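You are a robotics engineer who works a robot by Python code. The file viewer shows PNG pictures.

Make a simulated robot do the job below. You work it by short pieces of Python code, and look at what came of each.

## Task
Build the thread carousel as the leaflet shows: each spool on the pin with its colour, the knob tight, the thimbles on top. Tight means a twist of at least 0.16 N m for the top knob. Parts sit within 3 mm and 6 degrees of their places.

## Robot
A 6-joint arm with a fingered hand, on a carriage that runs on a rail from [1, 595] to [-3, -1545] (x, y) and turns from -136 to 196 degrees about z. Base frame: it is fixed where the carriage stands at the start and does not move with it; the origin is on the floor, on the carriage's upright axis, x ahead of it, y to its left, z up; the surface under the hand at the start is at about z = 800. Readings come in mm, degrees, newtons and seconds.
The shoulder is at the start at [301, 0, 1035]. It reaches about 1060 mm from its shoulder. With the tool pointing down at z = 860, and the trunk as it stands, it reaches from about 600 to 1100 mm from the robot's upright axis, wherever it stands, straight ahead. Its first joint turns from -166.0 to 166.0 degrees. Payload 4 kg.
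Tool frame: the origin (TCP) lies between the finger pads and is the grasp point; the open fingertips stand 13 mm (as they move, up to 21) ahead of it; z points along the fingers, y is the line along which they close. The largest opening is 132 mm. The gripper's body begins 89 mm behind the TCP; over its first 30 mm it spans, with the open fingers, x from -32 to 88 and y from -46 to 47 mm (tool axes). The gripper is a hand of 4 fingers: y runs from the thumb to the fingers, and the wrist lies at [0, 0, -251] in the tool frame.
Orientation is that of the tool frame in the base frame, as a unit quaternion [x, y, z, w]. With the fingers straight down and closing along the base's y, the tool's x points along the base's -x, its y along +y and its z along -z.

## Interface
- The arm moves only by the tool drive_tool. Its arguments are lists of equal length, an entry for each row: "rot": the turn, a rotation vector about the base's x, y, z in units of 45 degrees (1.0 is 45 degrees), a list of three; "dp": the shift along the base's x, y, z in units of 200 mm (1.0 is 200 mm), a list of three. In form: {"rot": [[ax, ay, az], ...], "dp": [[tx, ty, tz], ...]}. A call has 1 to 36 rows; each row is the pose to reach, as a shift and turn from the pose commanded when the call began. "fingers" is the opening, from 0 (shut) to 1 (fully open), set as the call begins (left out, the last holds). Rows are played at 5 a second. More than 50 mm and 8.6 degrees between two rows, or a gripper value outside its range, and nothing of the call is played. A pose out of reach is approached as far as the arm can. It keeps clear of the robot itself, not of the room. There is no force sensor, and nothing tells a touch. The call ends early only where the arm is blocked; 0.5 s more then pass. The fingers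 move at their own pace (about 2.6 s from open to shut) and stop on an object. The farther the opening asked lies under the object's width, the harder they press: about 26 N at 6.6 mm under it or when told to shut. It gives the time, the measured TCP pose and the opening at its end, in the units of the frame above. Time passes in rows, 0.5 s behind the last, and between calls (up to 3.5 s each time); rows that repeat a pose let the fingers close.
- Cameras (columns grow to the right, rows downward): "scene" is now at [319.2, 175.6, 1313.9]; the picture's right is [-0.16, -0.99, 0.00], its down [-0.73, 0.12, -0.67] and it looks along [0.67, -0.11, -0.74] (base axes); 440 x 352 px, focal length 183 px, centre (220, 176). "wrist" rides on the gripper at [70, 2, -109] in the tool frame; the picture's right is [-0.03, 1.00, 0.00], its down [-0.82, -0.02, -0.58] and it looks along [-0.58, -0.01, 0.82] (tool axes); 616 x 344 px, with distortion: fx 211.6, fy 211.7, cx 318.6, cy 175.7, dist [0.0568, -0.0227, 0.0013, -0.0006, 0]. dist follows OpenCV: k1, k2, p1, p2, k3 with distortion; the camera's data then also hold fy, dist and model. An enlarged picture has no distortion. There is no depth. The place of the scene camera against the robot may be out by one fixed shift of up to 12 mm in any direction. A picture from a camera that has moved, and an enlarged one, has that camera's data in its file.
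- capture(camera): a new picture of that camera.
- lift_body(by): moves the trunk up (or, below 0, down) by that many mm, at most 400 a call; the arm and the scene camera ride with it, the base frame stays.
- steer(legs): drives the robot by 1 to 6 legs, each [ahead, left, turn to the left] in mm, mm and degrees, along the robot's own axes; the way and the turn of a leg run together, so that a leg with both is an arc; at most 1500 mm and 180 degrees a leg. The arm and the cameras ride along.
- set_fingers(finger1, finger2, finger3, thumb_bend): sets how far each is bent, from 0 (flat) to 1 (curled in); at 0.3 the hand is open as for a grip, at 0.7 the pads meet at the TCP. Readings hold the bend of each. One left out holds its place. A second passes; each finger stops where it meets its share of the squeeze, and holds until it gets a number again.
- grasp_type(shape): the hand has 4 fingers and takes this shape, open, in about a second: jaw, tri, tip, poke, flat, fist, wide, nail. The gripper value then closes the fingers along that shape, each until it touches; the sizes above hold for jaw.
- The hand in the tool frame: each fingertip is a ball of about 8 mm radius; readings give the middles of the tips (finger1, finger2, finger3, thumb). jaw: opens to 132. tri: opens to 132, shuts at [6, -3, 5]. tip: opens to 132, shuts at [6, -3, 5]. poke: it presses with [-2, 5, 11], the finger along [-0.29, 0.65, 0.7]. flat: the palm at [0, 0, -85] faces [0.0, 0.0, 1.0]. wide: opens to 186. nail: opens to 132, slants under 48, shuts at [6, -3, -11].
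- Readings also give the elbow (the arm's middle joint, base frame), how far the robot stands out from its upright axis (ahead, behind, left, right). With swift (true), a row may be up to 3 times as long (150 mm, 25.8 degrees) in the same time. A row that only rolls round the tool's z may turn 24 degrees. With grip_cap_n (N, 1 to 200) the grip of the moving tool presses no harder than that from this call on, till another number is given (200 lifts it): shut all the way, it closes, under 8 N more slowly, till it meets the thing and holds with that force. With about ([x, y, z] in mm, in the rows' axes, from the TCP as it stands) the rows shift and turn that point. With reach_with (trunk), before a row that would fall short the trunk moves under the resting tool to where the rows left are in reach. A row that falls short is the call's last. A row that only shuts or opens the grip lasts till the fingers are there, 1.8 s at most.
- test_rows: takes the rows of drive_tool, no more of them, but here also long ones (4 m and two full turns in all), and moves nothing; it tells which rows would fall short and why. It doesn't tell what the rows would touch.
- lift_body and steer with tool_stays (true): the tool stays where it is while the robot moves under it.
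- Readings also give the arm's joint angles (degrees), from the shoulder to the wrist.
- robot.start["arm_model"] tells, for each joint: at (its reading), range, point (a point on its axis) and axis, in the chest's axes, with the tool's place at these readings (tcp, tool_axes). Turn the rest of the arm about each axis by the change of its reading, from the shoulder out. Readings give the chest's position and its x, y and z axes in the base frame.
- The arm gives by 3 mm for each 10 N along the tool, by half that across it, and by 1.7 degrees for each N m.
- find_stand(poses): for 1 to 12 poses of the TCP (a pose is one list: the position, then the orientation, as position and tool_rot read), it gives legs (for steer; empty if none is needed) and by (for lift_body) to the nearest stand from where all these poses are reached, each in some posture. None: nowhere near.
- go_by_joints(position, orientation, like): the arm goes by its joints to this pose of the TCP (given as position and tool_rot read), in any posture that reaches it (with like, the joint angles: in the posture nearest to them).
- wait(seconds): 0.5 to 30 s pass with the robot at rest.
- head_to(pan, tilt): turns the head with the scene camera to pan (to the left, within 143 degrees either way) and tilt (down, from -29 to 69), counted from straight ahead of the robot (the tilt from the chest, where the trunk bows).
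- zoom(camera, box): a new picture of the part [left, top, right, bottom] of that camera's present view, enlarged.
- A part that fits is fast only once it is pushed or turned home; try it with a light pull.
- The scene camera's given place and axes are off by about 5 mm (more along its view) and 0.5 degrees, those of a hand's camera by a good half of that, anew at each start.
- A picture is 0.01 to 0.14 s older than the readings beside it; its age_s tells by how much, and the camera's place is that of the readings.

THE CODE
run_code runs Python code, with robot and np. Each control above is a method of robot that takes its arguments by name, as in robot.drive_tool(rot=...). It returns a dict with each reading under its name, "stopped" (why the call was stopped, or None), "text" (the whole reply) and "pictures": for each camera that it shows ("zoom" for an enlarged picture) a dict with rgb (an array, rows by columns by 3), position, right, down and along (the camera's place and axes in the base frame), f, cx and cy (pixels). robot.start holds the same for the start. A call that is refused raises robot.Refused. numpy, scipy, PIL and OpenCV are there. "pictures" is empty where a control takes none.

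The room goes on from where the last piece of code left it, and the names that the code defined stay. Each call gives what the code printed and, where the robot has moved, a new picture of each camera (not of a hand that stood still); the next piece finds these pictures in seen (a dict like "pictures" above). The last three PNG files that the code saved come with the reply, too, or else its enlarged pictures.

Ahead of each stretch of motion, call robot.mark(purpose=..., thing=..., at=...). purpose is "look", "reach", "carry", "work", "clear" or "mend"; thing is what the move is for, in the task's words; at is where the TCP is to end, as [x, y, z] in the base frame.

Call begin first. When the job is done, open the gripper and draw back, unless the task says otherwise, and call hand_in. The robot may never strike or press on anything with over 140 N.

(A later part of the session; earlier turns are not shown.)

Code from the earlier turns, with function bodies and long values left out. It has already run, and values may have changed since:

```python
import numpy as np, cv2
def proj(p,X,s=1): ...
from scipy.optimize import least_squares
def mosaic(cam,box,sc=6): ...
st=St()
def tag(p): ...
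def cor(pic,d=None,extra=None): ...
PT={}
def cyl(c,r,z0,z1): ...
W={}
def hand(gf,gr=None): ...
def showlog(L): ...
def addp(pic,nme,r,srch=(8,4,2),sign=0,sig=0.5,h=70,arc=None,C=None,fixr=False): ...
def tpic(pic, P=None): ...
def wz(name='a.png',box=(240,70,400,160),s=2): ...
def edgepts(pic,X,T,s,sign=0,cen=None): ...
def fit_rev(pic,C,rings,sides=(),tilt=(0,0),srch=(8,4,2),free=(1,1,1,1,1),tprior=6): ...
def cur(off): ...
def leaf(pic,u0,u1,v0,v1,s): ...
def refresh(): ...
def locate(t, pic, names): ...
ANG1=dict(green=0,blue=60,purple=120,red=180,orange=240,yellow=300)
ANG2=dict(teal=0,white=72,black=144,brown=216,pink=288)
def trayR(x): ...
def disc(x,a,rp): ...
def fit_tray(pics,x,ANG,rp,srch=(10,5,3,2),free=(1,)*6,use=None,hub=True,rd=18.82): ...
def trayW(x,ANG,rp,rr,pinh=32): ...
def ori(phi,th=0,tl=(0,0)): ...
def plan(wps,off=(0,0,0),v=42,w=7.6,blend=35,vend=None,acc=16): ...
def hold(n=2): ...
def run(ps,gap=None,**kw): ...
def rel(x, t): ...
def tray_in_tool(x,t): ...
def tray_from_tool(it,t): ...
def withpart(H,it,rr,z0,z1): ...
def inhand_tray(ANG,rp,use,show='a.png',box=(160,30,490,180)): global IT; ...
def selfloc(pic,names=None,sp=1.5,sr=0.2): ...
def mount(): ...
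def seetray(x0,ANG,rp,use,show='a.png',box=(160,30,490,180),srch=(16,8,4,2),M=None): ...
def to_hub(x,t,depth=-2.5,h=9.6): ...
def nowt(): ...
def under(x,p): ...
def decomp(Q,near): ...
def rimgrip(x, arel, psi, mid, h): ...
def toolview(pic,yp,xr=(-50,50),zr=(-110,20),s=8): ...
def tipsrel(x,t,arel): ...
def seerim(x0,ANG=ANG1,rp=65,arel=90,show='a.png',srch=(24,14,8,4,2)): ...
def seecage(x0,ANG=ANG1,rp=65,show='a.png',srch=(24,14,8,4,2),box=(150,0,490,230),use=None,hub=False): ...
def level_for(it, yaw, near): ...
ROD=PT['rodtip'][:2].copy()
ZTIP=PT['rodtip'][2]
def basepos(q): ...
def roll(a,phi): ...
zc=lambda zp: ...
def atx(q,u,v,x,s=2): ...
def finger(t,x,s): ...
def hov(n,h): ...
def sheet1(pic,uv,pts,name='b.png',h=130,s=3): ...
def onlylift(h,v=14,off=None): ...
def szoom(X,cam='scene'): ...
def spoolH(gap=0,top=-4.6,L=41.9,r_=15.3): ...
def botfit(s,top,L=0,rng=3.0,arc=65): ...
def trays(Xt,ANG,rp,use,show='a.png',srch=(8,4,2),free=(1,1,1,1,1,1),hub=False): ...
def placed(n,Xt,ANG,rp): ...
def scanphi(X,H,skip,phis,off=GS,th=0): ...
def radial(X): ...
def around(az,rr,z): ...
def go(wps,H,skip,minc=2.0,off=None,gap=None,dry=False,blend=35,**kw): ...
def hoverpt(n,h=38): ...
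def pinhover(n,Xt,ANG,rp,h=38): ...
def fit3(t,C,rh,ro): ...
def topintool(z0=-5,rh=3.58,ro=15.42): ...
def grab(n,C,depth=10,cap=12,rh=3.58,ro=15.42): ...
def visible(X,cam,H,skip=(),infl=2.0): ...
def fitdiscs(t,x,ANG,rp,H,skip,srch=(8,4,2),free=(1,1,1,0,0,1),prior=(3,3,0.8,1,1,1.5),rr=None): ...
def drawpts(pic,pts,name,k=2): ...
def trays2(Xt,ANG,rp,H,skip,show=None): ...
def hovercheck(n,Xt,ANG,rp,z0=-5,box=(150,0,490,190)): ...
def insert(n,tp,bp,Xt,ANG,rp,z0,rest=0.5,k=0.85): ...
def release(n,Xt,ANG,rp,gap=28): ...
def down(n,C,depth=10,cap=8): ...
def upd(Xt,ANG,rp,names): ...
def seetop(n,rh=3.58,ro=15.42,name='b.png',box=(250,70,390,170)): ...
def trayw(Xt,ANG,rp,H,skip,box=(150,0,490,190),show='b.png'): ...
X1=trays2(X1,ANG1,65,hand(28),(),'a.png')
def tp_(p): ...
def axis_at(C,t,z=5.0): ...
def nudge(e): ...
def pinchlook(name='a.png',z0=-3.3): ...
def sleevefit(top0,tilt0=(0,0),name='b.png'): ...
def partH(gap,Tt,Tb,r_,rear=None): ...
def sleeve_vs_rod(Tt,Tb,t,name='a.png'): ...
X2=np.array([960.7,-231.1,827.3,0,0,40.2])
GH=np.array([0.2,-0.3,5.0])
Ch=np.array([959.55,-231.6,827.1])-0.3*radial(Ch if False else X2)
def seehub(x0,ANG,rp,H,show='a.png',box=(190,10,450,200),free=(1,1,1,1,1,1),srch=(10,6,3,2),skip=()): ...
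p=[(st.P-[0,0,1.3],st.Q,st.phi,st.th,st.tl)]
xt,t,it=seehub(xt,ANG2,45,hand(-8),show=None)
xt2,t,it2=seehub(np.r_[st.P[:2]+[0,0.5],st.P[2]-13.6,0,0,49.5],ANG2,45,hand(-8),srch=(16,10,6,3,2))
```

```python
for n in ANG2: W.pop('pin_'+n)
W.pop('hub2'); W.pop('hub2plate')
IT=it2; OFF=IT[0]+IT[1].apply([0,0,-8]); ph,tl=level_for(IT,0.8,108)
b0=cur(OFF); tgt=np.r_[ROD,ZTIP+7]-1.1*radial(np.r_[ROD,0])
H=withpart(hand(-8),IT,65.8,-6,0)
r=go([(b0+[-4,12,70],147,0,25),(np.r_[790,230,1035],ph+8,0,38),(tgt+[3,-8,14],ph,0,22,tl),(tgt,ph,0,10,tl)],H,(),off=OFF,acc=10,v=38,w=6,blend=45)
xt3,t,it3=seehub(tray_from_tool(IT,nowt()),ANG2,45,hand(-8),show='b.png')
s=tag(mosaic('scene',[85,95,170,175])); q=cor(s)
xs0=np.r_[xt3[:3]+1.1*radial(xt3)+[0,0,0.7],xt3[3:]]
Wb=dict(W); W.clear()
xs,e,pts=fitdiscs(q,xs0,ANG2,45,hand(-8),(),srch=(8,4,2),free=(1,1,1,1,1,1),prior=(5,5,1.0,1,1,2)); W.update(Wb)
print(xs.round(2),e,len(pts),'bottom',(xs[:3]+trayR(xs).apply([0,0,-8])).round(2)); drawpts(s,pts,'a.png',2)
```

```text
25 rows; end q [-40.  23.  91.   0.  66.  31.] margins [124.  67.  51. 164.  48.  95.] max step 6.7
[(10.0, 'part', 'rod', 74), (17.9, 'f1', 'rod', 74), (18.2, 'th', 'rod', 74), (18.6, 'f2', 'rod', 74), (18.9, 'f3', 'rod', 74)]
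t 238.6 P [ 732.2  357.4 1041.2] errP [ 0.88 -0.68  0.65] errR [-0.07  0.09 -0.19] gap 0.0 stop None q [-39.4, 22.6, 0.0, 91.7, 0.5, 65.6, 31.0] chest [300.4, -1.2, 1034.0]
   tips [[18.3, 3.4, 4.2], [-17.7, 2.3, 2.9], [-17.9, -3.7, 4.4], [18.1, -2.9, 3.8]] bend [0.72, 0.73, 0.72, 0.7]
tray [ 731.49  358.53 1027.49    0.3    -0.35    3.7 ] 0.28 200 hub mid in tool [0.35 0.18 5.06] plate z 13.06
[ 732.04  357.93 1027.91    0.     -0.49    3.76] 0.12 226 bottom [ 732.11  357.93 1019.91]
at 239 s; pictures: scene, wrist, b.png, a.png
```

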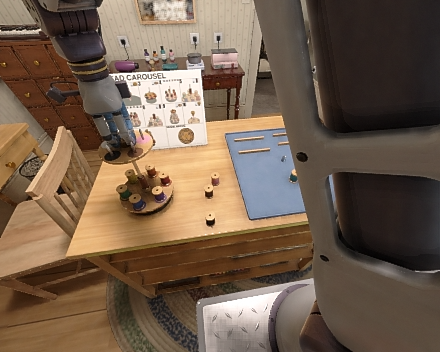

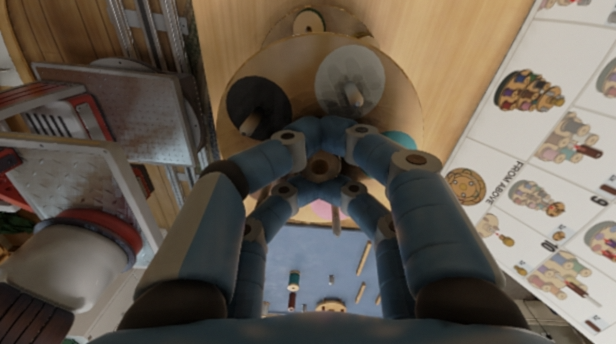

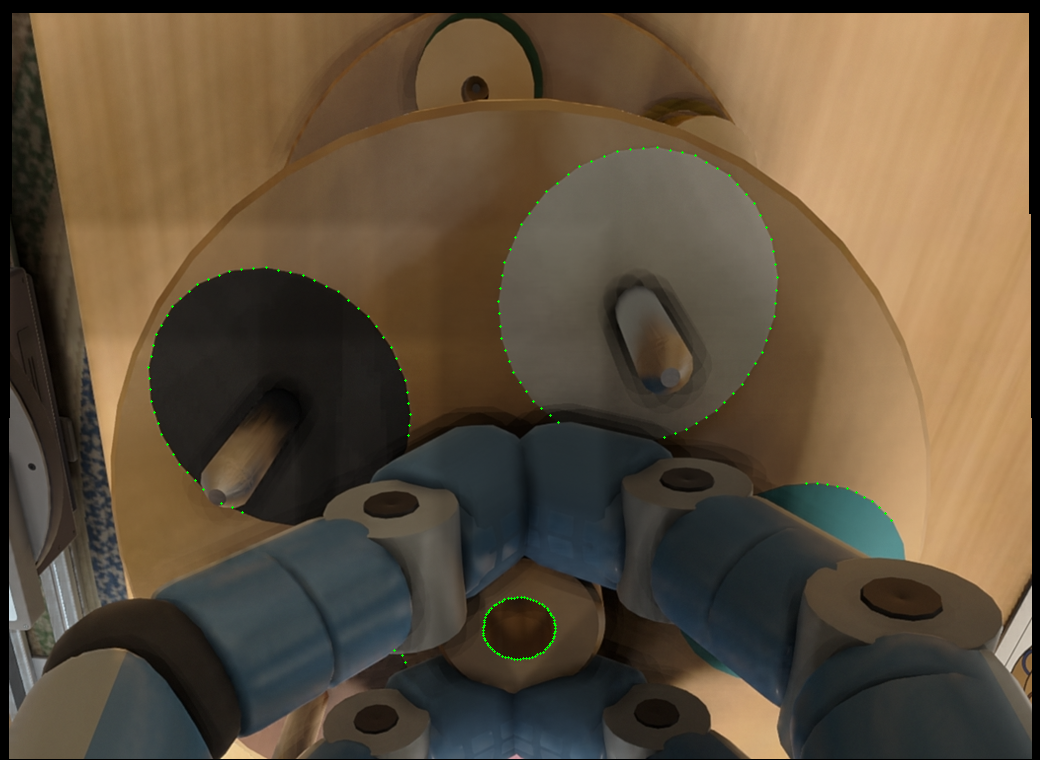

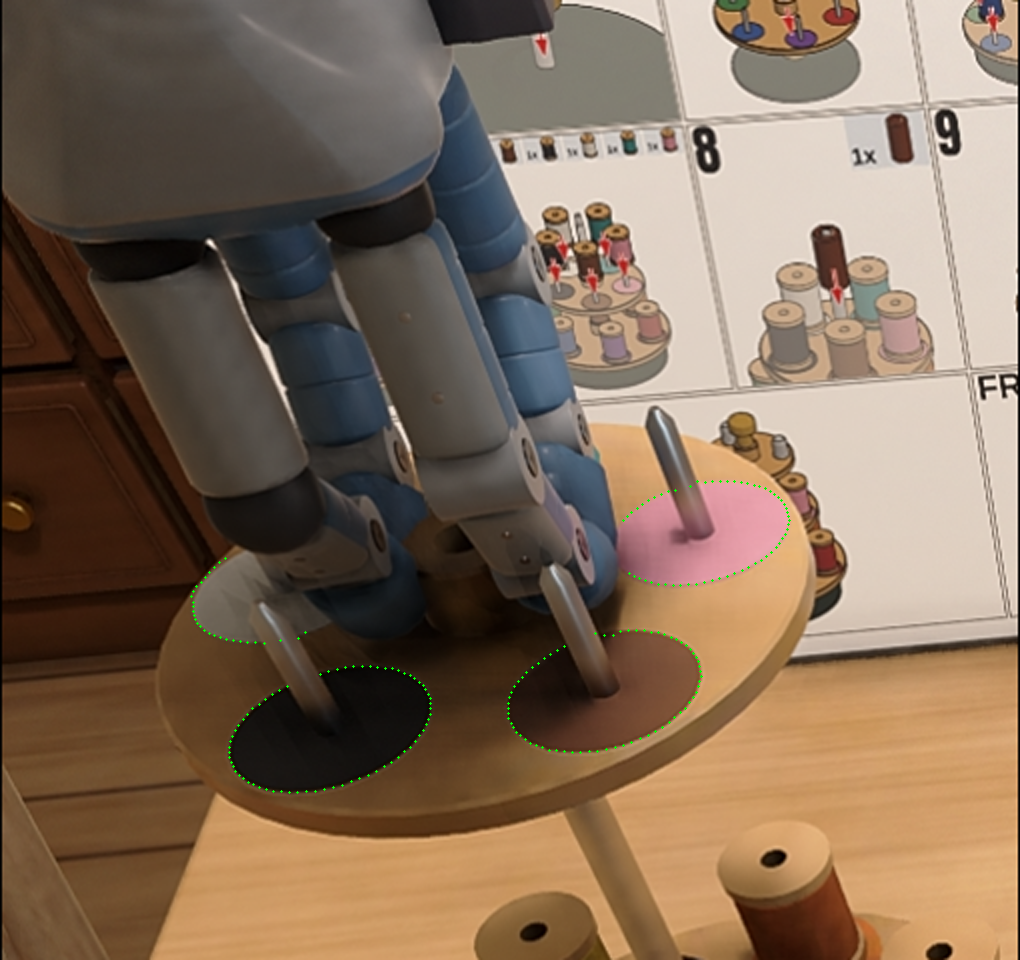

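```python
IT=it3; OFF=IT[0]+IT[1].apply([0,0,-8]); ph,tl=level_for(IT,0.8,98); print(ph,tl)
b0=cur(OFF); ex=np.array([0.1,0.95,0])
r=run(plan([(b0+ex-[0,0,4.5],ph,0,4,tl),(b0+ex-[0,0,33],ph,0,4.5,tl)],off=OFF,blend=1.5,acc=5))
xt3,t,it4=seehub(tray_from_tool(IT,nowt()),ANG2,45,hand(-8),show='b.png',srch=(16,10,6,3,2))
def scenetray(x0,ANG,rp,H,show='a.png',srch=(8,4,2),prior=(5,5,1.0,2,2,2)):
    s=szoom(x0[:3]); q=cor(s)
    xs,e,pts=fitdiscs(q,x0,ANG,rp,H,tuple(W),srch=srch,free=(1,1,1,1,1,1),prior=prior)
    print('scene',xs.round(2),e,len(pts),'bottom',(xs[:3]+trayR(xs).apply([0,0,-8])).round(2)); drawpts(s,pts,show,2.2); return xs
xs=scenetray(np.r_[xt3[:3]+1.1*radial(xt3)+[0,0,0.7],xt3[3:]],ANG2,45,hand(-8))
```

```text
95.26027744469124 [0.14998116 0.44672858]
t 240.9 P [ 732.5  358.7 1009. ] errP [ 0.97 -0.43  1.45] errR [-0.08 -0.2  -0.32] gap 0.0 stop None q [-39.6, 24.5, 0.0, 94.0, 0.3, 61.6, 34.5] chest [300.4, -1.2, 1034.0]
   tips [[18.3, 3.4, 4.2], [-17.7, 2.3, 2.9], [-17.9, -3.7, 4.4], [18.1, -2.9, 3.8]] bend [0.72, 0.73, 0.72, 0.7]
tray [731.69 359.49 994.4    0.16  -0.27   0.49] 0.31 205 hub mid in tool [0.32 0.17 5.15] plate z 13.15
scene [732.73 359.71 995.82  -0.31  -0.45   0.51] 0.1 218 bottom [732.79 359.66 987.82]
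at 241 s; pictures: scene, wrist, b.png, a.png
```

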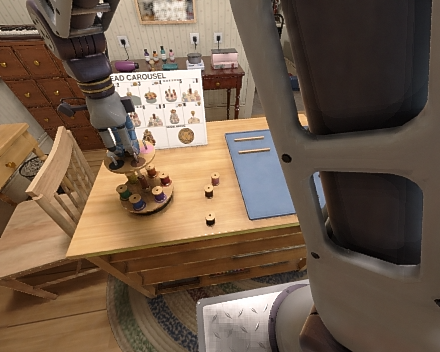

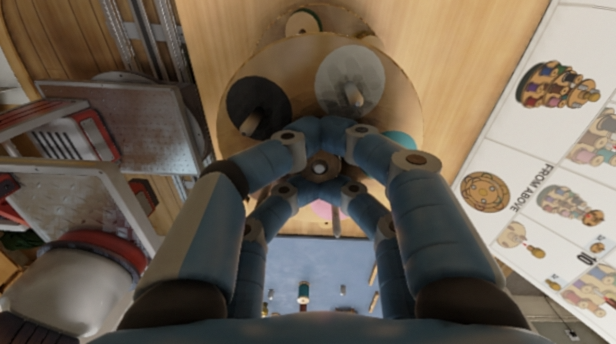

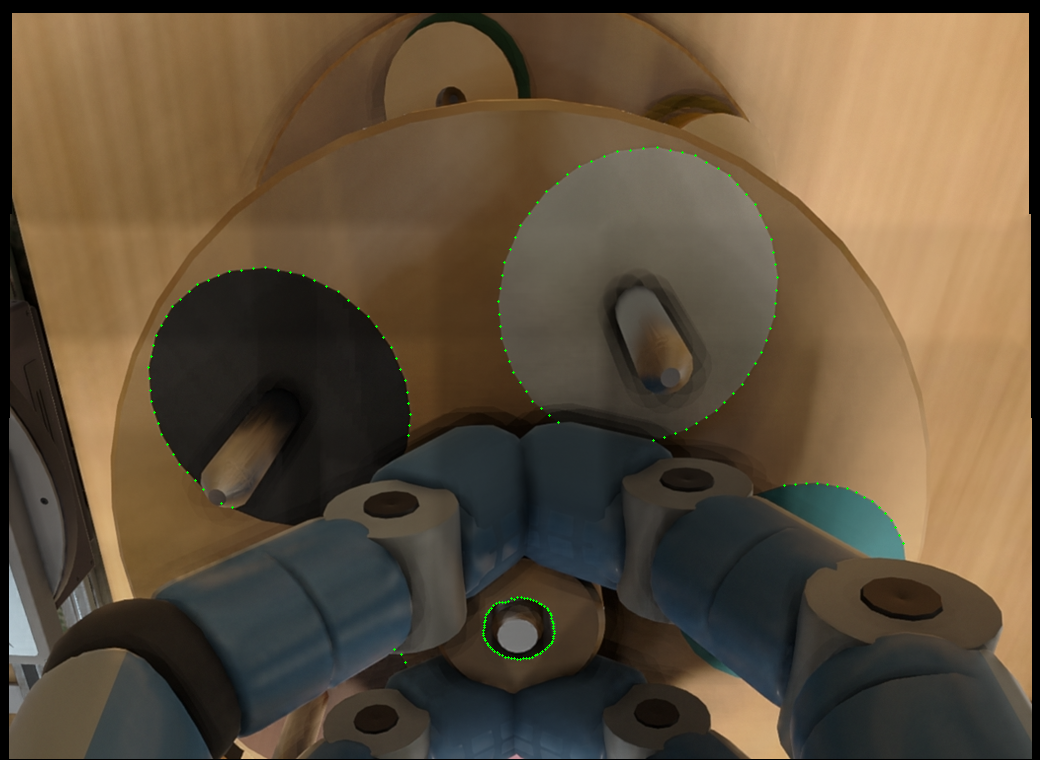

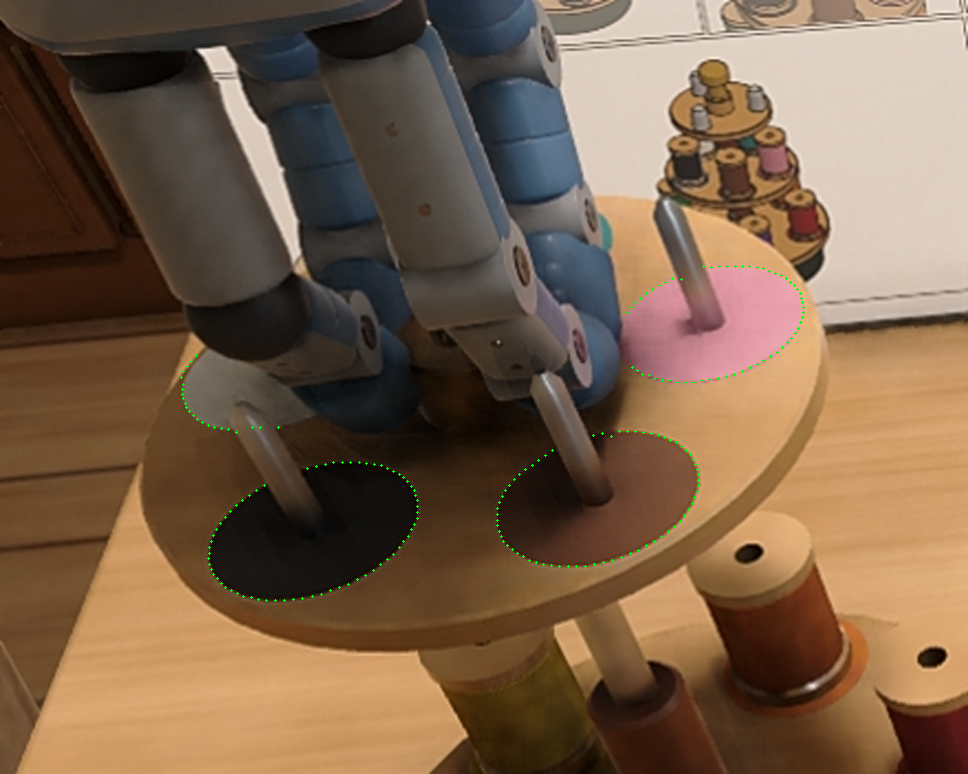

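```python
b0=cur(OFF)
r=run(plan([(b0+[0,-0.3,-62],ph,0,16,tl),(b0+[0,-0.3,-80.6],ph,0,6,tl)],off=OFF,blend=4,acc=6,vend=1))
xs=scenetray(np.r_[732.7,359.3,915.2,0,0,0.5],ANG2,45,hand(-8),show='b.png')
assert 911<xs[2]<917.5
robot.mark(purpose='clear',thing='middle tray',at=(st.P+[0,0,42]).round(1).tolist())
r=run(hold(1),gap=6)
xs=scenetray(np.r_[732.7,359.3,912.5,0,0,0.5],ANG2,45,hand(6),srch=(10,6,3,2),prior=(5,5,3,2,2,4))
```

```text
t 243.1 P [733.6 357.3 928. ] errP [ 2.07 -1.53  1.05] errR [-0.08 -0.2  -0.32] gap 0.0 stop None q [-39.6, 29.5, 0.0, 99.3, 0.3, 51.3, 34.4] chest [300.3, -1.2, 1034.0]
   tips [[18.3, 3.4, 4.2], [-17.7, 2.3, 2.9], [-17.9, -3.7, 4.4], [18.1, -2.9, 3.8]] bend [0.72, 0.73, 0.72, 0.7]
scene [732.82 359.17 915.02  -0.32  -0.22   0.7 ] 0.11 213 bottom [732.85 359.13 907.02]
t 244.2 P [733.5 357.5 928.3] errP [ 1.97 -1.33  1.35] errR [ 0.   -0.28 -0.32] gap 6.1 stop None q [-39.6, 29.5, 0.0, 99.3, 0.3, 51.3, 34.4] chest [300.3, -1.2, 1034.0]
   tips [[18.1, 10.5, 4.1], [-18.0, 11.8, 5.3], [-17.0, -10.9, 5.0], [18.3, -12.1, 5.8]] bend [0.68, 0.68, 0.68, 0.68]
scene [731.77 358.94 913.43   0.16  -0.6    5.36] 0.1 207 bottom [731.85 358.96 905.43]
at 244 s; pictures: scene, wrist, b.png, a.png
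```

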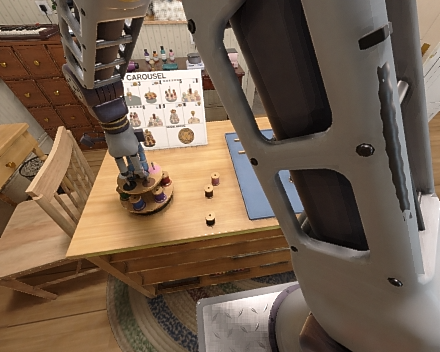

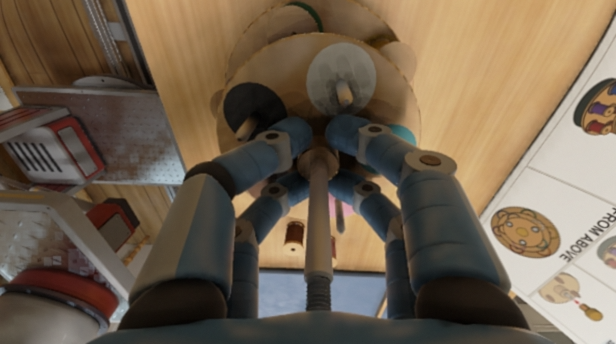

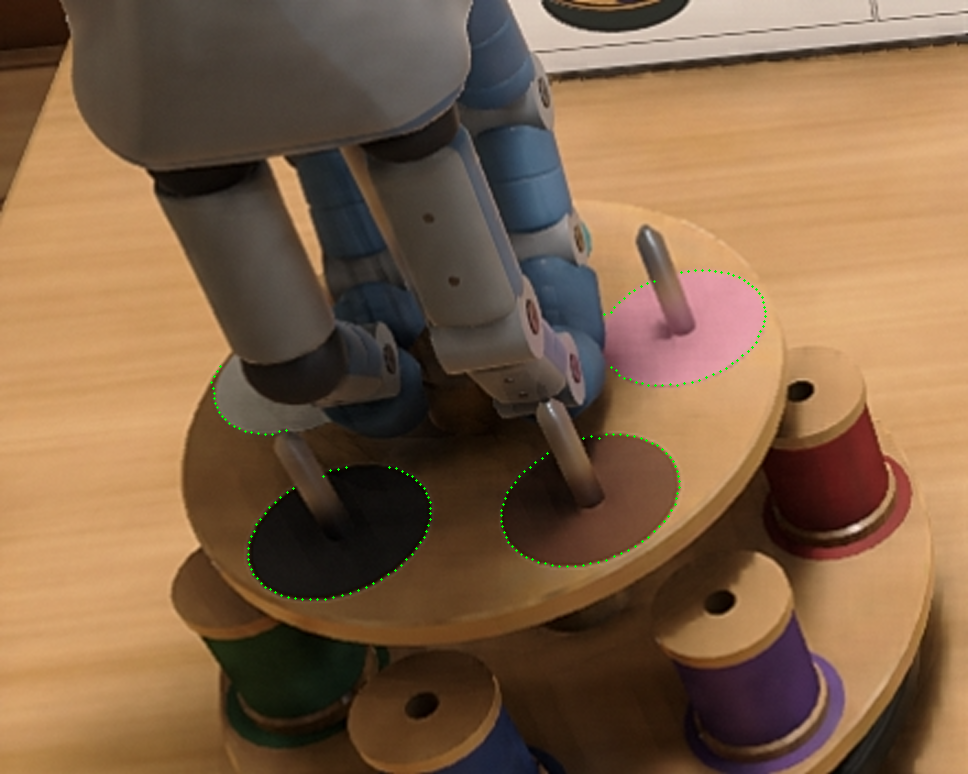

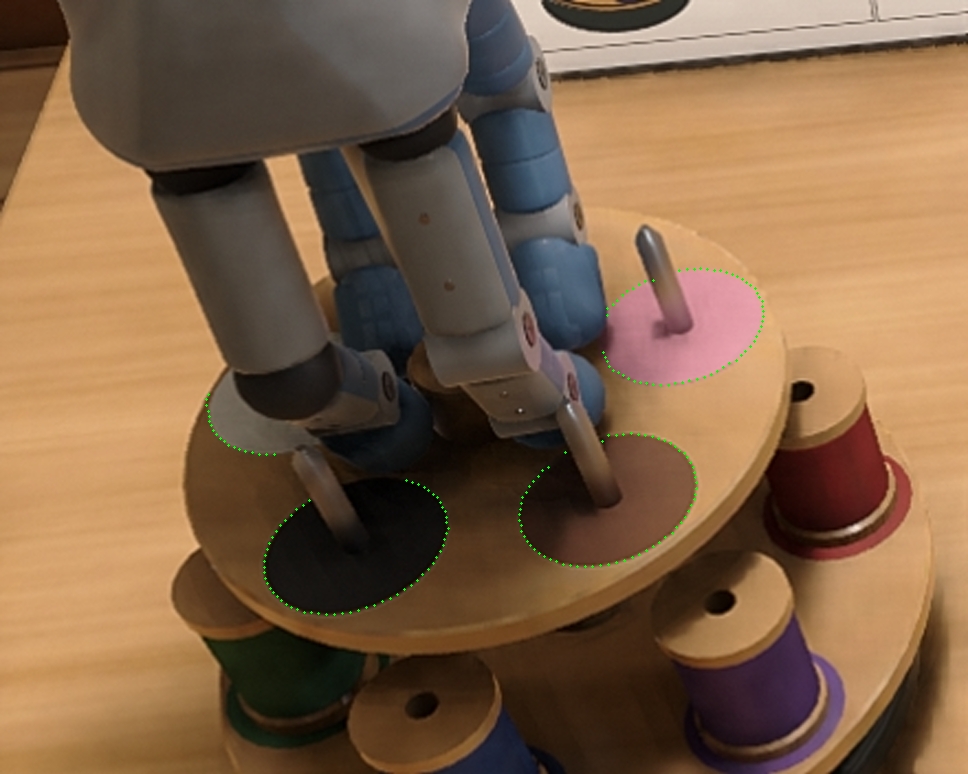

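```python
X2=np.array([732.7,359.2,912.4,0,0,1.0])
W['tray2']=[cyl(X2,65.8,906.4,912.4),cyl(X2,12.3,912,928.4)]
Wb=dict(W)
for n in ANG2:
    c=disc(X2,ANG2[n],45); W[n]=[cyl(c,15.3,c[2],c[2]+41.9)]
for depth in(12,9,6):
  for g in(0,20):
    print(depth,g,[(d,)+scanphi(disc(X2,0,45)+[0,0,41.9-depth],hand(g),('teal','tray2'),[1+d])[0][1:] for d in range(0,181,15)])
W.clear(); W.update(Wb)
```

```text
12 0 [(0, -1.8, 'f2', 'pink'), (15, 0.2, 'f2', 'pink'), (30, 5.4, 'f2', 'pink'), (45, -1.6, 'f3', 'rod'), (60, -10.9, 'f3', 'rod'), (75, -6.5, 'f3', 'rod'), (90, 1.2, 'f3', 'pink'), (105, -6.8, 'th', 'rod'), (120, -10.4, 'th', 'rod'), (135, -1.1, 'th', 'rod'), (150, 6.0, 'f1', 'white'), (165, 0.8, 'f1', 'white'), (180, -1.5, 'f1', 'white')]
12 20 [(0, -5.9, 'f2', 'pink'), (15, -4.5, 'f3', 'white'), (30, 0.6, 'f3', 'white'), (45, -0.9, 'th', 'white'), (60, -10.9, 'f3', 'rod'), (75, -9.3, 'f3', 'rod'), (90, 0.1, 'f3', 'pink'), (105, -9.8, 'th', 'rod'), (120, -10.5, 'th', 'rod'), (135, -0.7, 'f3', 'pink'), (150, 0.3, 'th', 'pink'), (165, -4.5, 'th', 'pink'), (180, -5.5, 'f1', 'white')]
9 0 [(0, -0.0, 'f2', 'pink'), (15, 1.6, 'f2', 'pink'), (30, 5.7, 'f2', 'pink'), (45, -1.5, 'f3', 'rod'), (60, -10.9, 'f3', 'rod'), (75, -6.5, 'f3', 'rod'), (90, 2.4, 'f3', 'pink'), (105, -6.8, 'th', 'rod'), (120, -10.4, 'th', 'rod'), (135, -1.0, 'th', 'rod'), (150, 6.3, 'f1', 'white'), (165, 2.1, 'f1', 'white'), (180, 0.3, 'f1', 'white')]
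9 20 [(0, -4.0, 'f2', 'pink'), (15, -2.6, 'f3', 'white'), (30, 2.5, 'f3', 'white'), (45, -0.6, 'f3', 'rod'), (60, -10.9, 'f3', 'rod'), (75, -9.3, 'f3', 'rod'), (90, 0.5, 'f3', 'pink'), (105, -9.8, 'th', 'rod'), (120, -10.5, 'th', 'rod'), (135, -0.1, 'th', 'rod'), (150, 2.3, 'th', 'pink'), (165, -2.6, 'th', 'pink'), (180, -3.6, 'f1', 'white')]
6 0 [(0, 2.2, 'f2', 'pink'), (15, 2.9, 'f2', 'pink'), (30, 6.1, 'f2', 'pink'), (45, -1.5, 'f3', 'rod'), (60, -10.9, 'f3', 'rod'), (75, -6.5, 'f3', 'rod'), (90, 3.6, 'f3', 'pink'), (105, -6.8, 'th', 'rod'), (120, -10.4, 'th', 'rod'), (135, -1.0, 'th', 'rod'), (150, 6.7, 'f1', 'white'), (165, 3.4, 'f1', 'white'), (180, 2.5, 'f1', 'white')]
6 20 [(0, -2.4, 'f2', 'pink'), (15, -0.5, 'f3', 'white'), (30, 4.3, 'f3', 'white'), (45, -0.6, 'f3', 'rod'), (60, -10.9, 'f3', 'rod'), (75, -9.3, 'f3', 'rod'), (90, 1.3, 'f3', 'pink'), (105, -9.8, 'th', 'rod'), (120, -10.5, 'th', 'rod'), (135, -0.1, 'th', 'rod'), (150, 4.0, 'th', 'pink'), (165, -0.5, 'th', 'pink'), (180, -2.2, 'f1', 'white')]
at 244 s; pictures: none, as the robot has not moved
```

```python
X2=np.array([732.7,359.2,912.4,0,0,5.4]); upd(X2,ANG2,45,())
r=run(plan([(cur(GH)+[0,0,45],st.phi,0,14,(0,0))],off=GH,acc=10,vend=8))
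GS=np.array([0.6,-0.5,5.0])
robot.mark(purpose='reach',thing='teal spool',at=(PT['teal']-[0,0,6]).round(1).tolist())
c0=cur(GS); f=np.radians(st.phi+180); back=np.array([np.cos(f),np.sin(f),0])
wps=[(c0+[0,0,14],st.phi,0,8),(c0+[0,0,20]+62*back,st.phi,0,25),(c0+130*back+[0,0,10],st.phi+3,0,42),(hoverpt('teal',85),118,0,42),(hoverpt('teal'),120,0,22)]
r=go(wps,hand(28),(),gap=28)
C,t=seetop('teal')
X2=scenetray(X2,ANG2,45,hand(28),prior=(1,1,1,1,1,4))
X1=trays2(X1,ANG1,65,hand(28),())
```

```text
t 245.5 P [731.8 359.8 972.1] errP [0.31 0.96 0.14] errR [ 0.15  0.17 -0.32] gap 5.1 stop None q [-39.6, 26.5, 0.0, 96.9, 0.3, 56.8, 34.5] chest [300.4, -1.2, 1034.0]
   tips [[17.8, 11.1, 6.4], [-17.8, 11.1, 4.9], [-18.5, -10.9, 6.1], [18.4, -11.0, 5.2]] bend [0.68, 0.68, 0.68, 0.68]
18 rows; end q [ 20.  21. 122.   0.  38. -50.] margins [124.  92.  25. 164.  57. 122.] max step 7.3
[(7.6, 'f1', 'rod', 6), (9.2, 'th', 'rod', 6), (14.3, 'f2', 'rod', 0), (15.6, 'f3', 'rod', 0), (19.4, 'f3', 'pin_brown', 0)]
t 249.5 P [ 721.9 -158.4  895.1] errP [0.72 0.14 2.84] errR [-0.1   0.06 -0.41] gap 26.1 stop None q [20.6, 20.7, 0.0, 121.3, -0.2, 38.1, -50.0] chest [300.4, -1.2, 1034.0]
   tips [[18.2, 21.8, 5.9], [-17.0, 21.4, 5.4], [-18.0, -22.1, 6.5], [17.7, -22.2, 6.2]] bend [0.62, 0.62, 0.61, 0.62]
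teal cmd [ 719.94 -158.92  848.1 ] (np.float64(1.0), np.float64(0.999), 0.05, 0.12) world [ 721.37 -159.46  850.01] in tool [ 0.38 -1.14 44.16]
scene [732.44 359.35 913.    -0.09  -0.13   5.57] 0.13 329 bottom [732.46 359.34 905.  ]
tray(scene) [732.48 359.05 842.56  -0.03  -0.09 106.98] 0.13 165
at 249 s; pictures: scene, wrist, b.png, a.png
```

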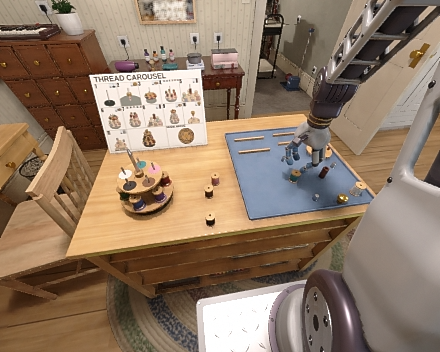

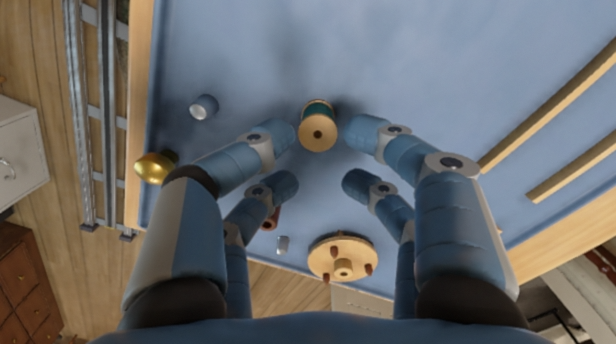

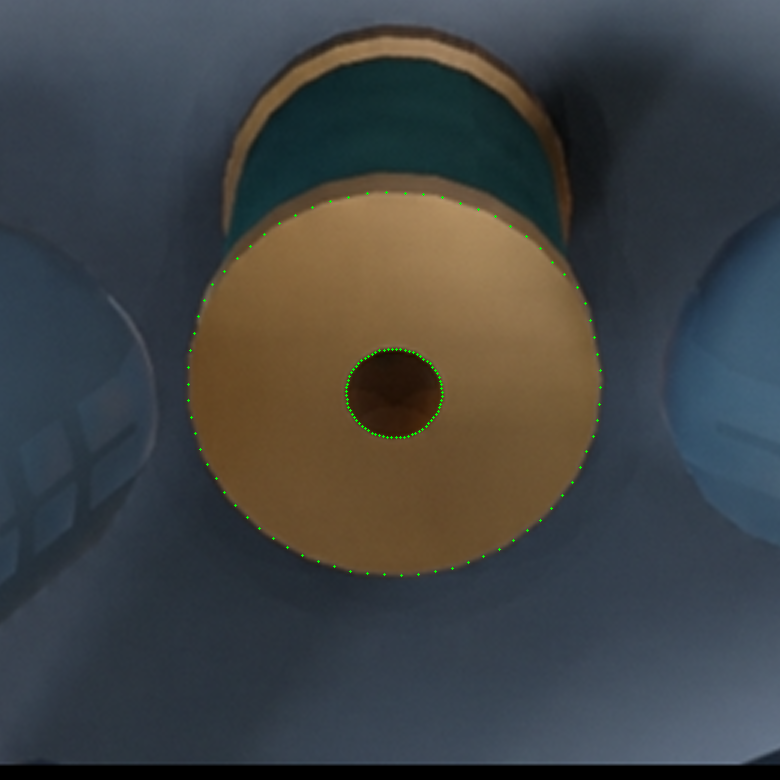

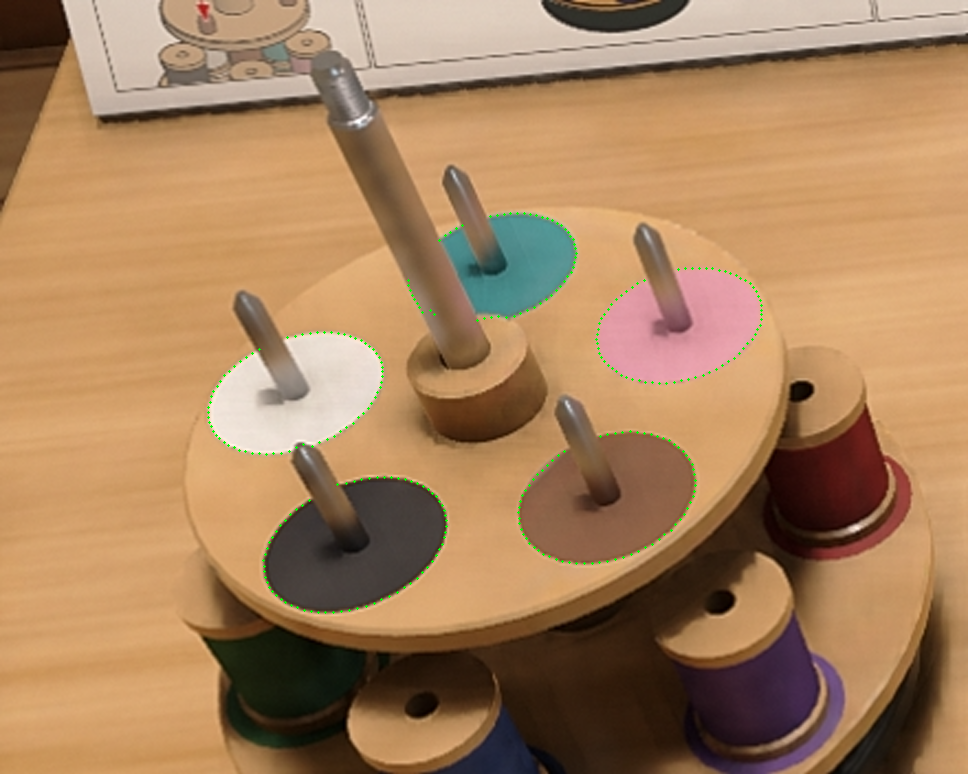

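```python
MW_te=tag(mosaic('wrist',[120,70,400,290]))
X2[2]=912.8; X2[3:5]=[-0.05,-0.1]; upd(X2,ANG2,45,()); W['tray2']=[cyl(X2,65.8,906.8,912.8),cyl(X2,12.3,912,928.8)]
T=down('teal',C,depth=12); BOT=np.r_[T[:2],T[2]+41.9]
robot.mark(purpose='carry',thing='teal spool',at=(disc(X2,0,45)+[0,0,35]).round(1).tolist())
b0=cur(BOT); ph_=pinhover('teal',X2,ANG2,45); f=X2[5]+144
r=go([(b0+[0,0,75],120,0,30),(around(-38,125,968),f-4,0),(ph_+[14,-4,18],f,0,26),(ph_,f,0,14)],spoolH(),('teal','table'),off=BOT)
tp,bp,xw=hovercheck('teal',X2,ANG2,45,z0=T[2])
```

```text
t 251.0 P [ 721.  -159.   842.4] errP [0.33 0.18 1.3 ] errR [-0.1   0.06 -0.41] gap 26.1 stop None q [20.7, 26.4, 0.0, 123.0, -0.3, 30.6, -50.0] chest [300.4, -1.2, 1034.0]
   tips [[18.2, 21.8, 5.9], [-17.0, 21.4, 5.4], [-18.0, -22.1, 6.5], [17.7, -22.2, 6.2]] bend [0.62, 0.62, 0.61, 0.62]
teal cmd [ 719.15 -158.58  848.16] (np.float64(1.004), np.float64(0.999), 0.07, 0.13) world [ 720.21 -158.56  849.83] in tool [ 1.26 -1.05 -7.06]
t 252.9 P [ 721.4 -159.1  842.7] errP [0.73 0.08 1.6 ] errR [-0.1   0.06 -0.41] gap 1.9 stop None q [20.7, 26.4, 0.0, 123.0, -0.3, 30.7, -50.0] chest [300.4, -1.2, 1034.0]
   tips [[17.6, 6.1, 4.3], [-18.0, 7.7, 4.1], [-17.7, -5.7, 4.3], [18.8, -6.1, 3.9]] bend [0.71, 0.7, 0.71, 0.71]
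top in tool [ 1.51  0.77 -9.77] (np.float64(0.974), np.float64(0.983), 0.17, 0.44)
19 rows; end q [-37.  30.  88.   0.  61. -22.] margins [127.  87.  24. 164.  51. 121.] max step 5.4
[(5.0, 'th', 'rod', 56), (5.3, 'part', 'pin_teal', 56), (24.5, 'f1', 'rod', 56), (24.9, 'part', 'rod', 56), (25.5, 'part', 'tray2', 56)]
t 257.2 P [777.5 361.5 982.7] errP [ 0.4 -0.  -0.3] errR [ 0.   0.  -0.2] gap 1.8 stop None q [-37.2, 30.5, 0.0, 88.2, 0.0, 61.4, -22.1] chest [300.3, -1.2, 1034.0]
   tips [[17.6, 6.1, 4.3], [-17.4, 7.3, 4.4], [-17.7, -5.7, 4.3], [18.8, -6.1, 3.9]] bend [0.71, 0.71, 0.71, 0.71]
top in tool [ 1.22  0.86 -9.56] (np.float64(0.996), np.float64(1.004), 0.17, 0.46)
tray(cmd) [731.09 358.77 913.46  -0.05  -0.1    5.6 ] 0.15 240 tracking [ 1.35  0.58 -0.66]
top-pin [ 0.63 -0.3  79.03] bottom-pin (scene) [ 0.18 -1.65 37.13] 15.0 top by reading [-0.33 -0.85 79.38]
at 257 s; pictures: scene, wrist, b.png, a.png
```

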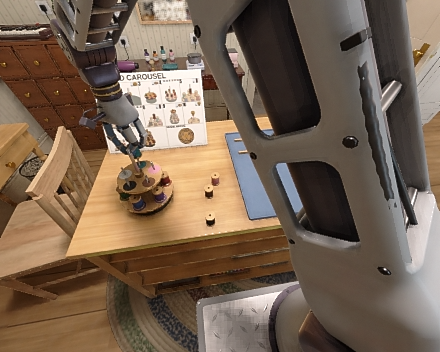

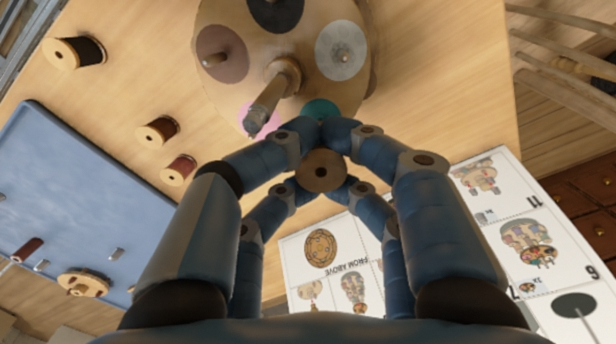

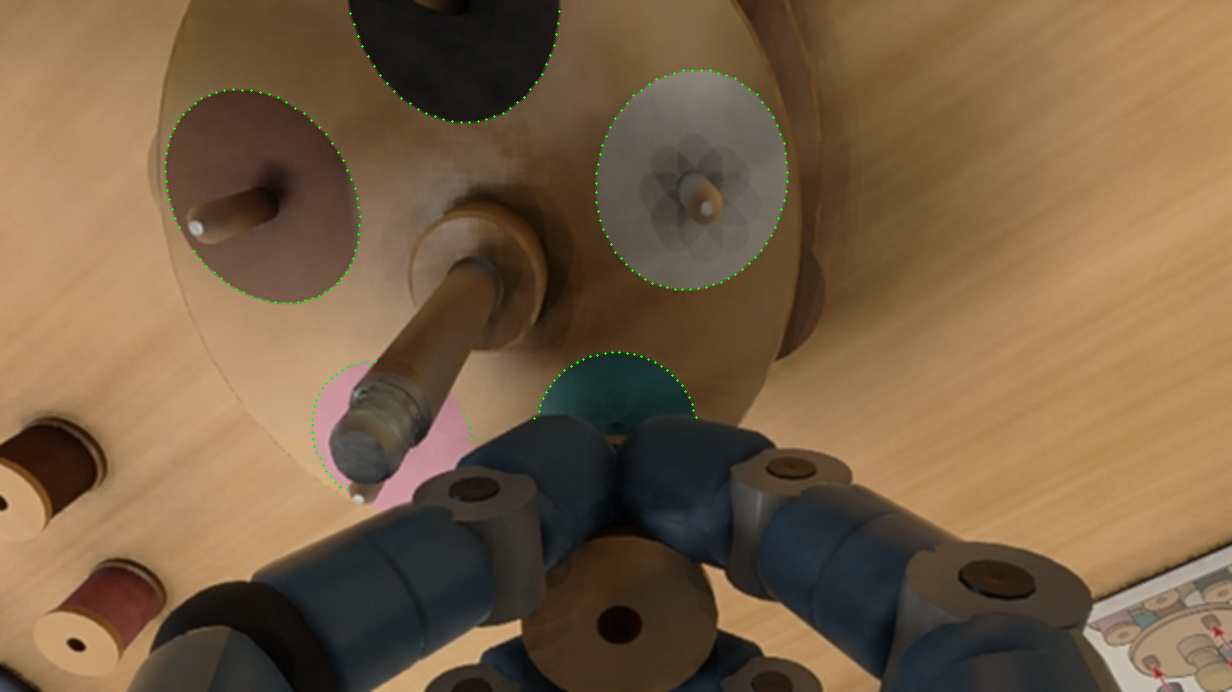

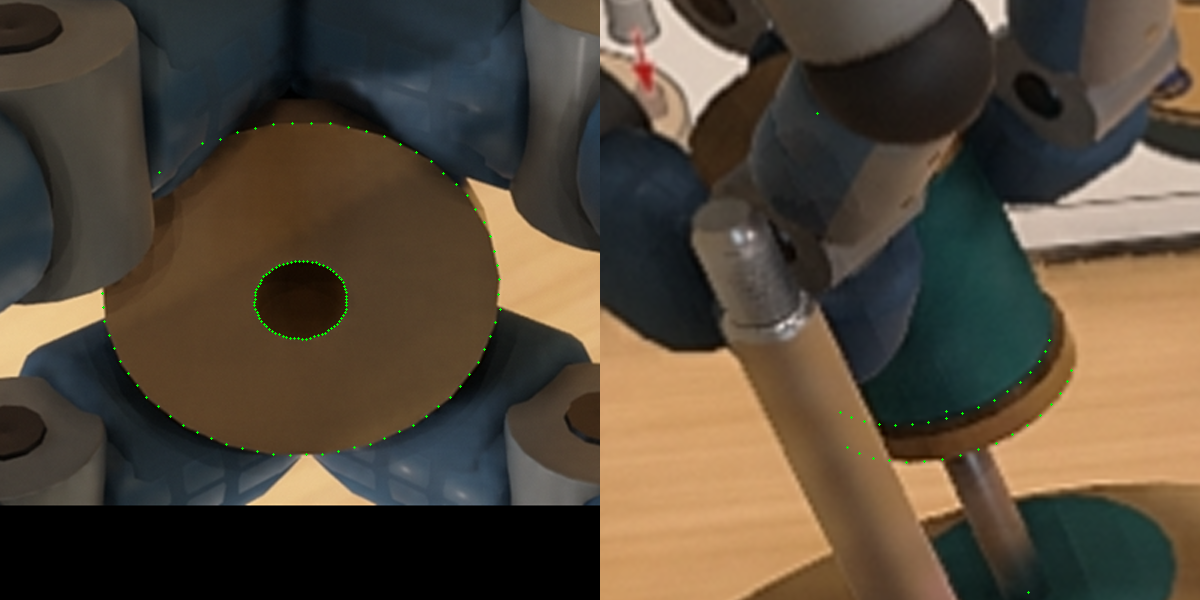

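```python
b0=cur(BOT); h=bp[2]; e=np.r_[0.3,-0.9,0]; f=st.phi
X2n=X2.copy(); X2n[5]=0.9-0.8; sh=disc(X2n,0,45)-disc(X2,0,45)+[0,0.55,0]; print(sh)
ps=plan([(b0-e-[0,0,h-34],f,0,4),(b0-e-[0,0,h-23],f,0,5),(b0-e+sh-[0,0,h-6],f-4.5,0,6),(b0-e+sh-[0,0,h-0.5],f-4.5,0,5)],off=BOT,blend=1.5,acc=5,vend=1)
r=run(ps); T2,t,i1=topintool(T[2])
X2=scenetray(np.r_[X2[:5],1.0],ANG2,45,spoolH(-4),prior=(1,1,0.3,1,1,4),srch=(10,6,3,2))
assert abs(T2[2]-T[2])<2
release('teal',X2,ANG2,45,gap=24); upd(X2,ANG2,45,('teal',))
z=wz('b.png',box=(220,70,420,230),s=1)
print(scanphi(PT['white']-[0,0,10],hand(28),('white','table'),range(40,200,15)))
```

```text
[ 0.21259629 -3.74123299  0.00411586]
t 259.0 P [777.4 358.2 946.4] errP [ 0.5  -0.39  0.02] errR [ 0.11 -0.03 -0.24] gap 1.8 stop None q [-36.9, 32.4, 0.0, 90.9, 0.1, 56.8, -18.0] chest [300.3, -1.2, 1034.0]
   tips [[17.6, 6.1, 4.3], [-17.4, 7.3, 4.4], [-17.7, -5.7, 4.3], [18.8, -6.1, 3.9]] bend [0.71, 0.71, 0.71, 0.71]
top in tool [ 1.08  0.8  -9.42] (np.float64(0.998), np.float64(1.005), 0.16, 0.41)
scene [732.95 359.08 913.1   -0.08  -0.13   1.05] 0.13 319 bottom [732.96 359.07 905.1 ]
t 260.2 P [777.6 358.3 946.5] errP [ 0.7  -0.29  0.12] errR [ 0.11 -0.03 -0.24] gap 25.4 stop None q [-36.9, 32.4, 0.0, 90.9, 0.1, 56.8, -18.0] chest [300.3, -1.2, 1034.0]
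   tips [[18.2, 19.8, 5.4], [-18.2, 20.2, 6.0], [-17.7, -19.9, 5.4], [17.8, -19.9, 5.1]] bend [0.63, 0.62, 0.63, 0.62]
[(40, 17.5, 'f2', 'rim'), (55, 17.8, 'f2', 'rim'), (70, 18.8, 'f2', 'rim'), (85, 20.9, 'f2', 'rim'), (100, 20.1, 'f3', 'rim'), (115, 18.4, 'f3', 'rim'), (130, 17.7, 'f3', 'rim'), (145, 17.7, 'f3', 'rim'), (160, 18.1, 'f3', 'rim'), (175, 19.4, 'f3', 'rim'), (190, 18.9, 'th', 'rim')]
at 260 s; pictures: scene, wrist, a.png, b.png
```

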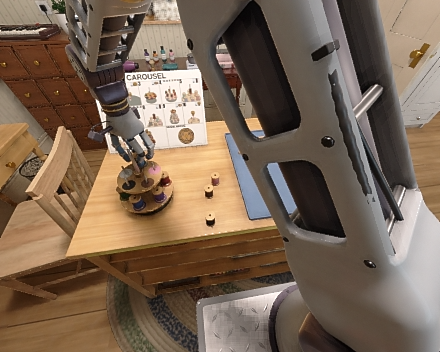

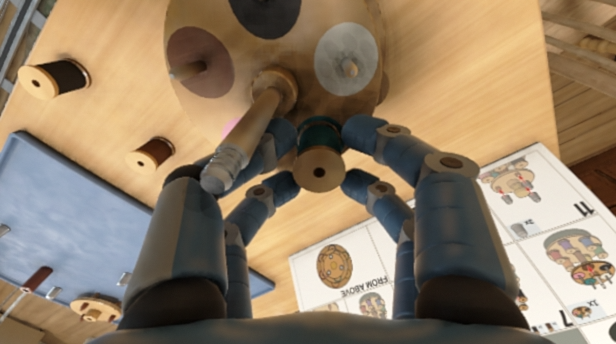

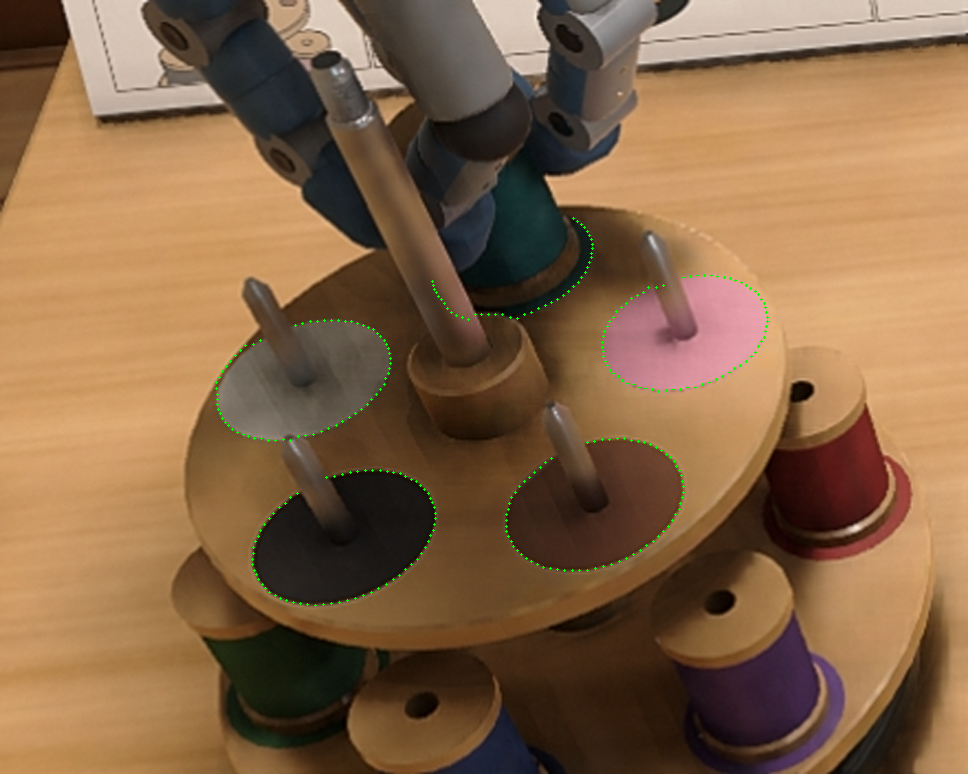

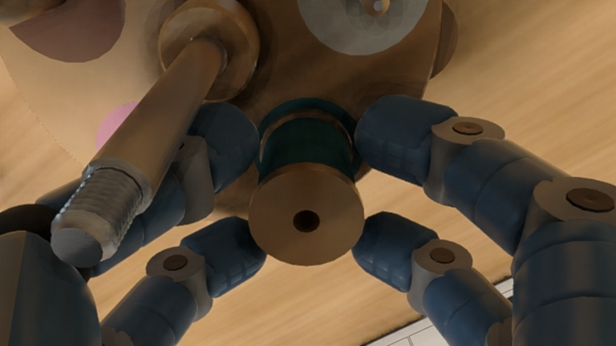

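```python
robot.mark(purpose='reach',thing='white spool',at=(PT['white']-[0,0,4]).round(1).tolist())
c0=cur(GS)
r=go([(c0+[0,0,36],st.phi,0,15),(around(-18,100,992),st.phi,0,32),(around(-55,170,985),st.phi-10,0),(hoverpt('white',85),88,0,42),(hoverpt('white'),86,0,22)],hand(24),('pin_teal',),minc=0.5)
C,t=seetop('white',name=None); MW_wh=tag(mosaic('wrist',[200,0,520,200]))
def down(n,C,depth=10,cap=8):
    ph=st.phi
    r=run(plan([(C+[0,0,14],ph,0,20),(C+[0,0,-depth],ph,0,12)],off=GS,blend=12,acc=10))
    C2,t=seetop(n,box=(240,90,400,230),name=None); T=t['Qt'].inv().apply(C2-st.P)
    e=np.hypot(*(T[:2]-GS[:2])); assert e<3,'off centre'
    p=plan([(np.r_[cur(GS)[:2]+0.8*(C2[:2]-cur(GS)[:2]),cur(GS)[2]],ph,0)],off=GS)[-1:] if e>1.3 else hold(1)
    r=run(p*6,gap=0,grip_cap_n=cap)
    T,t,i1=topintool(T[2]-1.2); assert np.hypot(T[0]-0.5,T[1]+0.5)<2.6
    assert max(abs(f[1]) for f in r['fingertips'])<12
    return T
T=down('white',C,depth=9.5); BOT=np.r_[T[:2],T[2]+41.9]
X2=trays2(X2,ANG2,45,hand(0),(),'c.png'); upd(X2,ANG2,45,('teal',))
robot.mark(purpose='carry',thing='white spool',at=(disc(X2,72,45)+[0,0,37]).round(1).tolist())
b0=cur(BOT); ph_=pinhover('white',X2,ANG2,45); f=X2[5]+72+36
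r=go([(b0+[0,0,75],86,0,30),(around(-25,125,972),f-8,0),(around(35,105,972),f,0,38),(ph_+[6,14,18],f,0,24),(ph_,f,0,14)],spoolH(),('white','table'),off=BOT)
tp,bp,xw=hovercheck('white',X2,ANG2,45,z0=T[2])
```

```text
24 rows; end q [ 46.  24. 116.   0.  40. -42.] margins [118.  86.  25. 164.  51. 129.] max step 5.4
[(1.6, 'f2', 'teal', 0), (1.8, 'f1', 'teal', 0), (4.1, 'f3', 'teal', 0), (4.2, 'th', 'teal', 0), (5.0, 'th', 'rod', 0)]
t 265.4 P [ 634.2 -347.   890.3] errP [ 1.12 -1.34 -1.95] errR [-0.16  0.01 -0.13] gap 25.3 stop None q [46.1, 24.0, 0.0, 116.1, -0.1, 39.8, -41.8] chest [300.3, -1.2, 1034.0]
   tips [[18.2, 19.8, 5.4], [-17.7, 19.8, 4.9], [-17.7, -19.9, 5.4], [17.8, -19.9, 5.1]] bend [0.63, 0.63, 0.63, 0.62]
white cmd [ 631.29 -345.96  848.75] (np.float64(0.999), np.float64(1.0), 0.06, 0.19) world [ 633.61 -347.13  847.58] in tool [-0.28 -1.76 43.5 ]
t 266.8 P [ 633.  -345.7  844.3] errP [1.25 0.9  0.05] errR [-0.08  0.08 -0.3 ] gap 25.3 stop None q [46.1, 28.8, 0.0, 117.8, -0.2, 33.4, -41.8] chest [300.3, -1.2, 1034.0]
   tips [[18.2, 19.8, 5.4], [-17.7, 19.8, 4.9], [-17.7, -19.9, 5.4], [17.8, -19.9, 5.1]] bend [0.63, 0.63, 0.63, 0.62]
white cmd [ 630.97 -346.31  849.14] (np.float64(1.01), np.float64(1.004), 0.04, 0.14) world [ 631.17 -345.62  848.3 ] in tool [ 0.22 -0.8  -4.89]
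t 268.8 P [ 633.  -345.8  844.6] errP [1.25 0.8  0.35] errR [-0.08  0.08 -0.3 ] gap 5.1 stop None q [46.1, 28.8, 0.0, 117.8, -0.2, 33.4, -41.8] chest [300.4, -1.2, 1034.0]
   tips [[18.2, 8.2, 3.7], [-17.8, 4.9, 2.9], [-18.5, -7.2, 2.9], [20.6, -6.4, 4.1]] bend [0.71, 0.72, 0.71, 0.69]
top in tool [ 1.59 -0.88 -8.01] (np.float64(0.97), np.float64(0.985), 0.2, 0.51)
tray(scene) [732.79 359.11 913.1   -0.08  -0.13   0.77] 0.11 289
27 rows; end q [-42.  31.  88.   0.  62.  23.] margins [118.  81.  24. 164.  45. 130.] max step 6.5
[(1.8, 'f3', 'rod', 80), (6.3, 'part', 'pin_white', 80), (19.5, 'part', 'rim', 0), (20.5, 'part', 'teal', 80), (20.9, 'f2', 'teal', 80)]
Traceback (most recent call last):
  File "code158", line 20, in <module>
    r=go([(b0+[0,0,75],86,0,30),(around(-25,125,972),f-8,0),(around(35,105,972),f,0,38),(ph_+[6,14,18],f,0,24),(ph_,f,0,14)],spoolH(),('white','table'),off=BOT)
  File "code114", line 14, in go
    assert c[0][0]>=minc,'too close'
           ^^^^^^^^^^^^^
AssertionError: too close
at 269 s; pictures: scene, wrist, c.png
```

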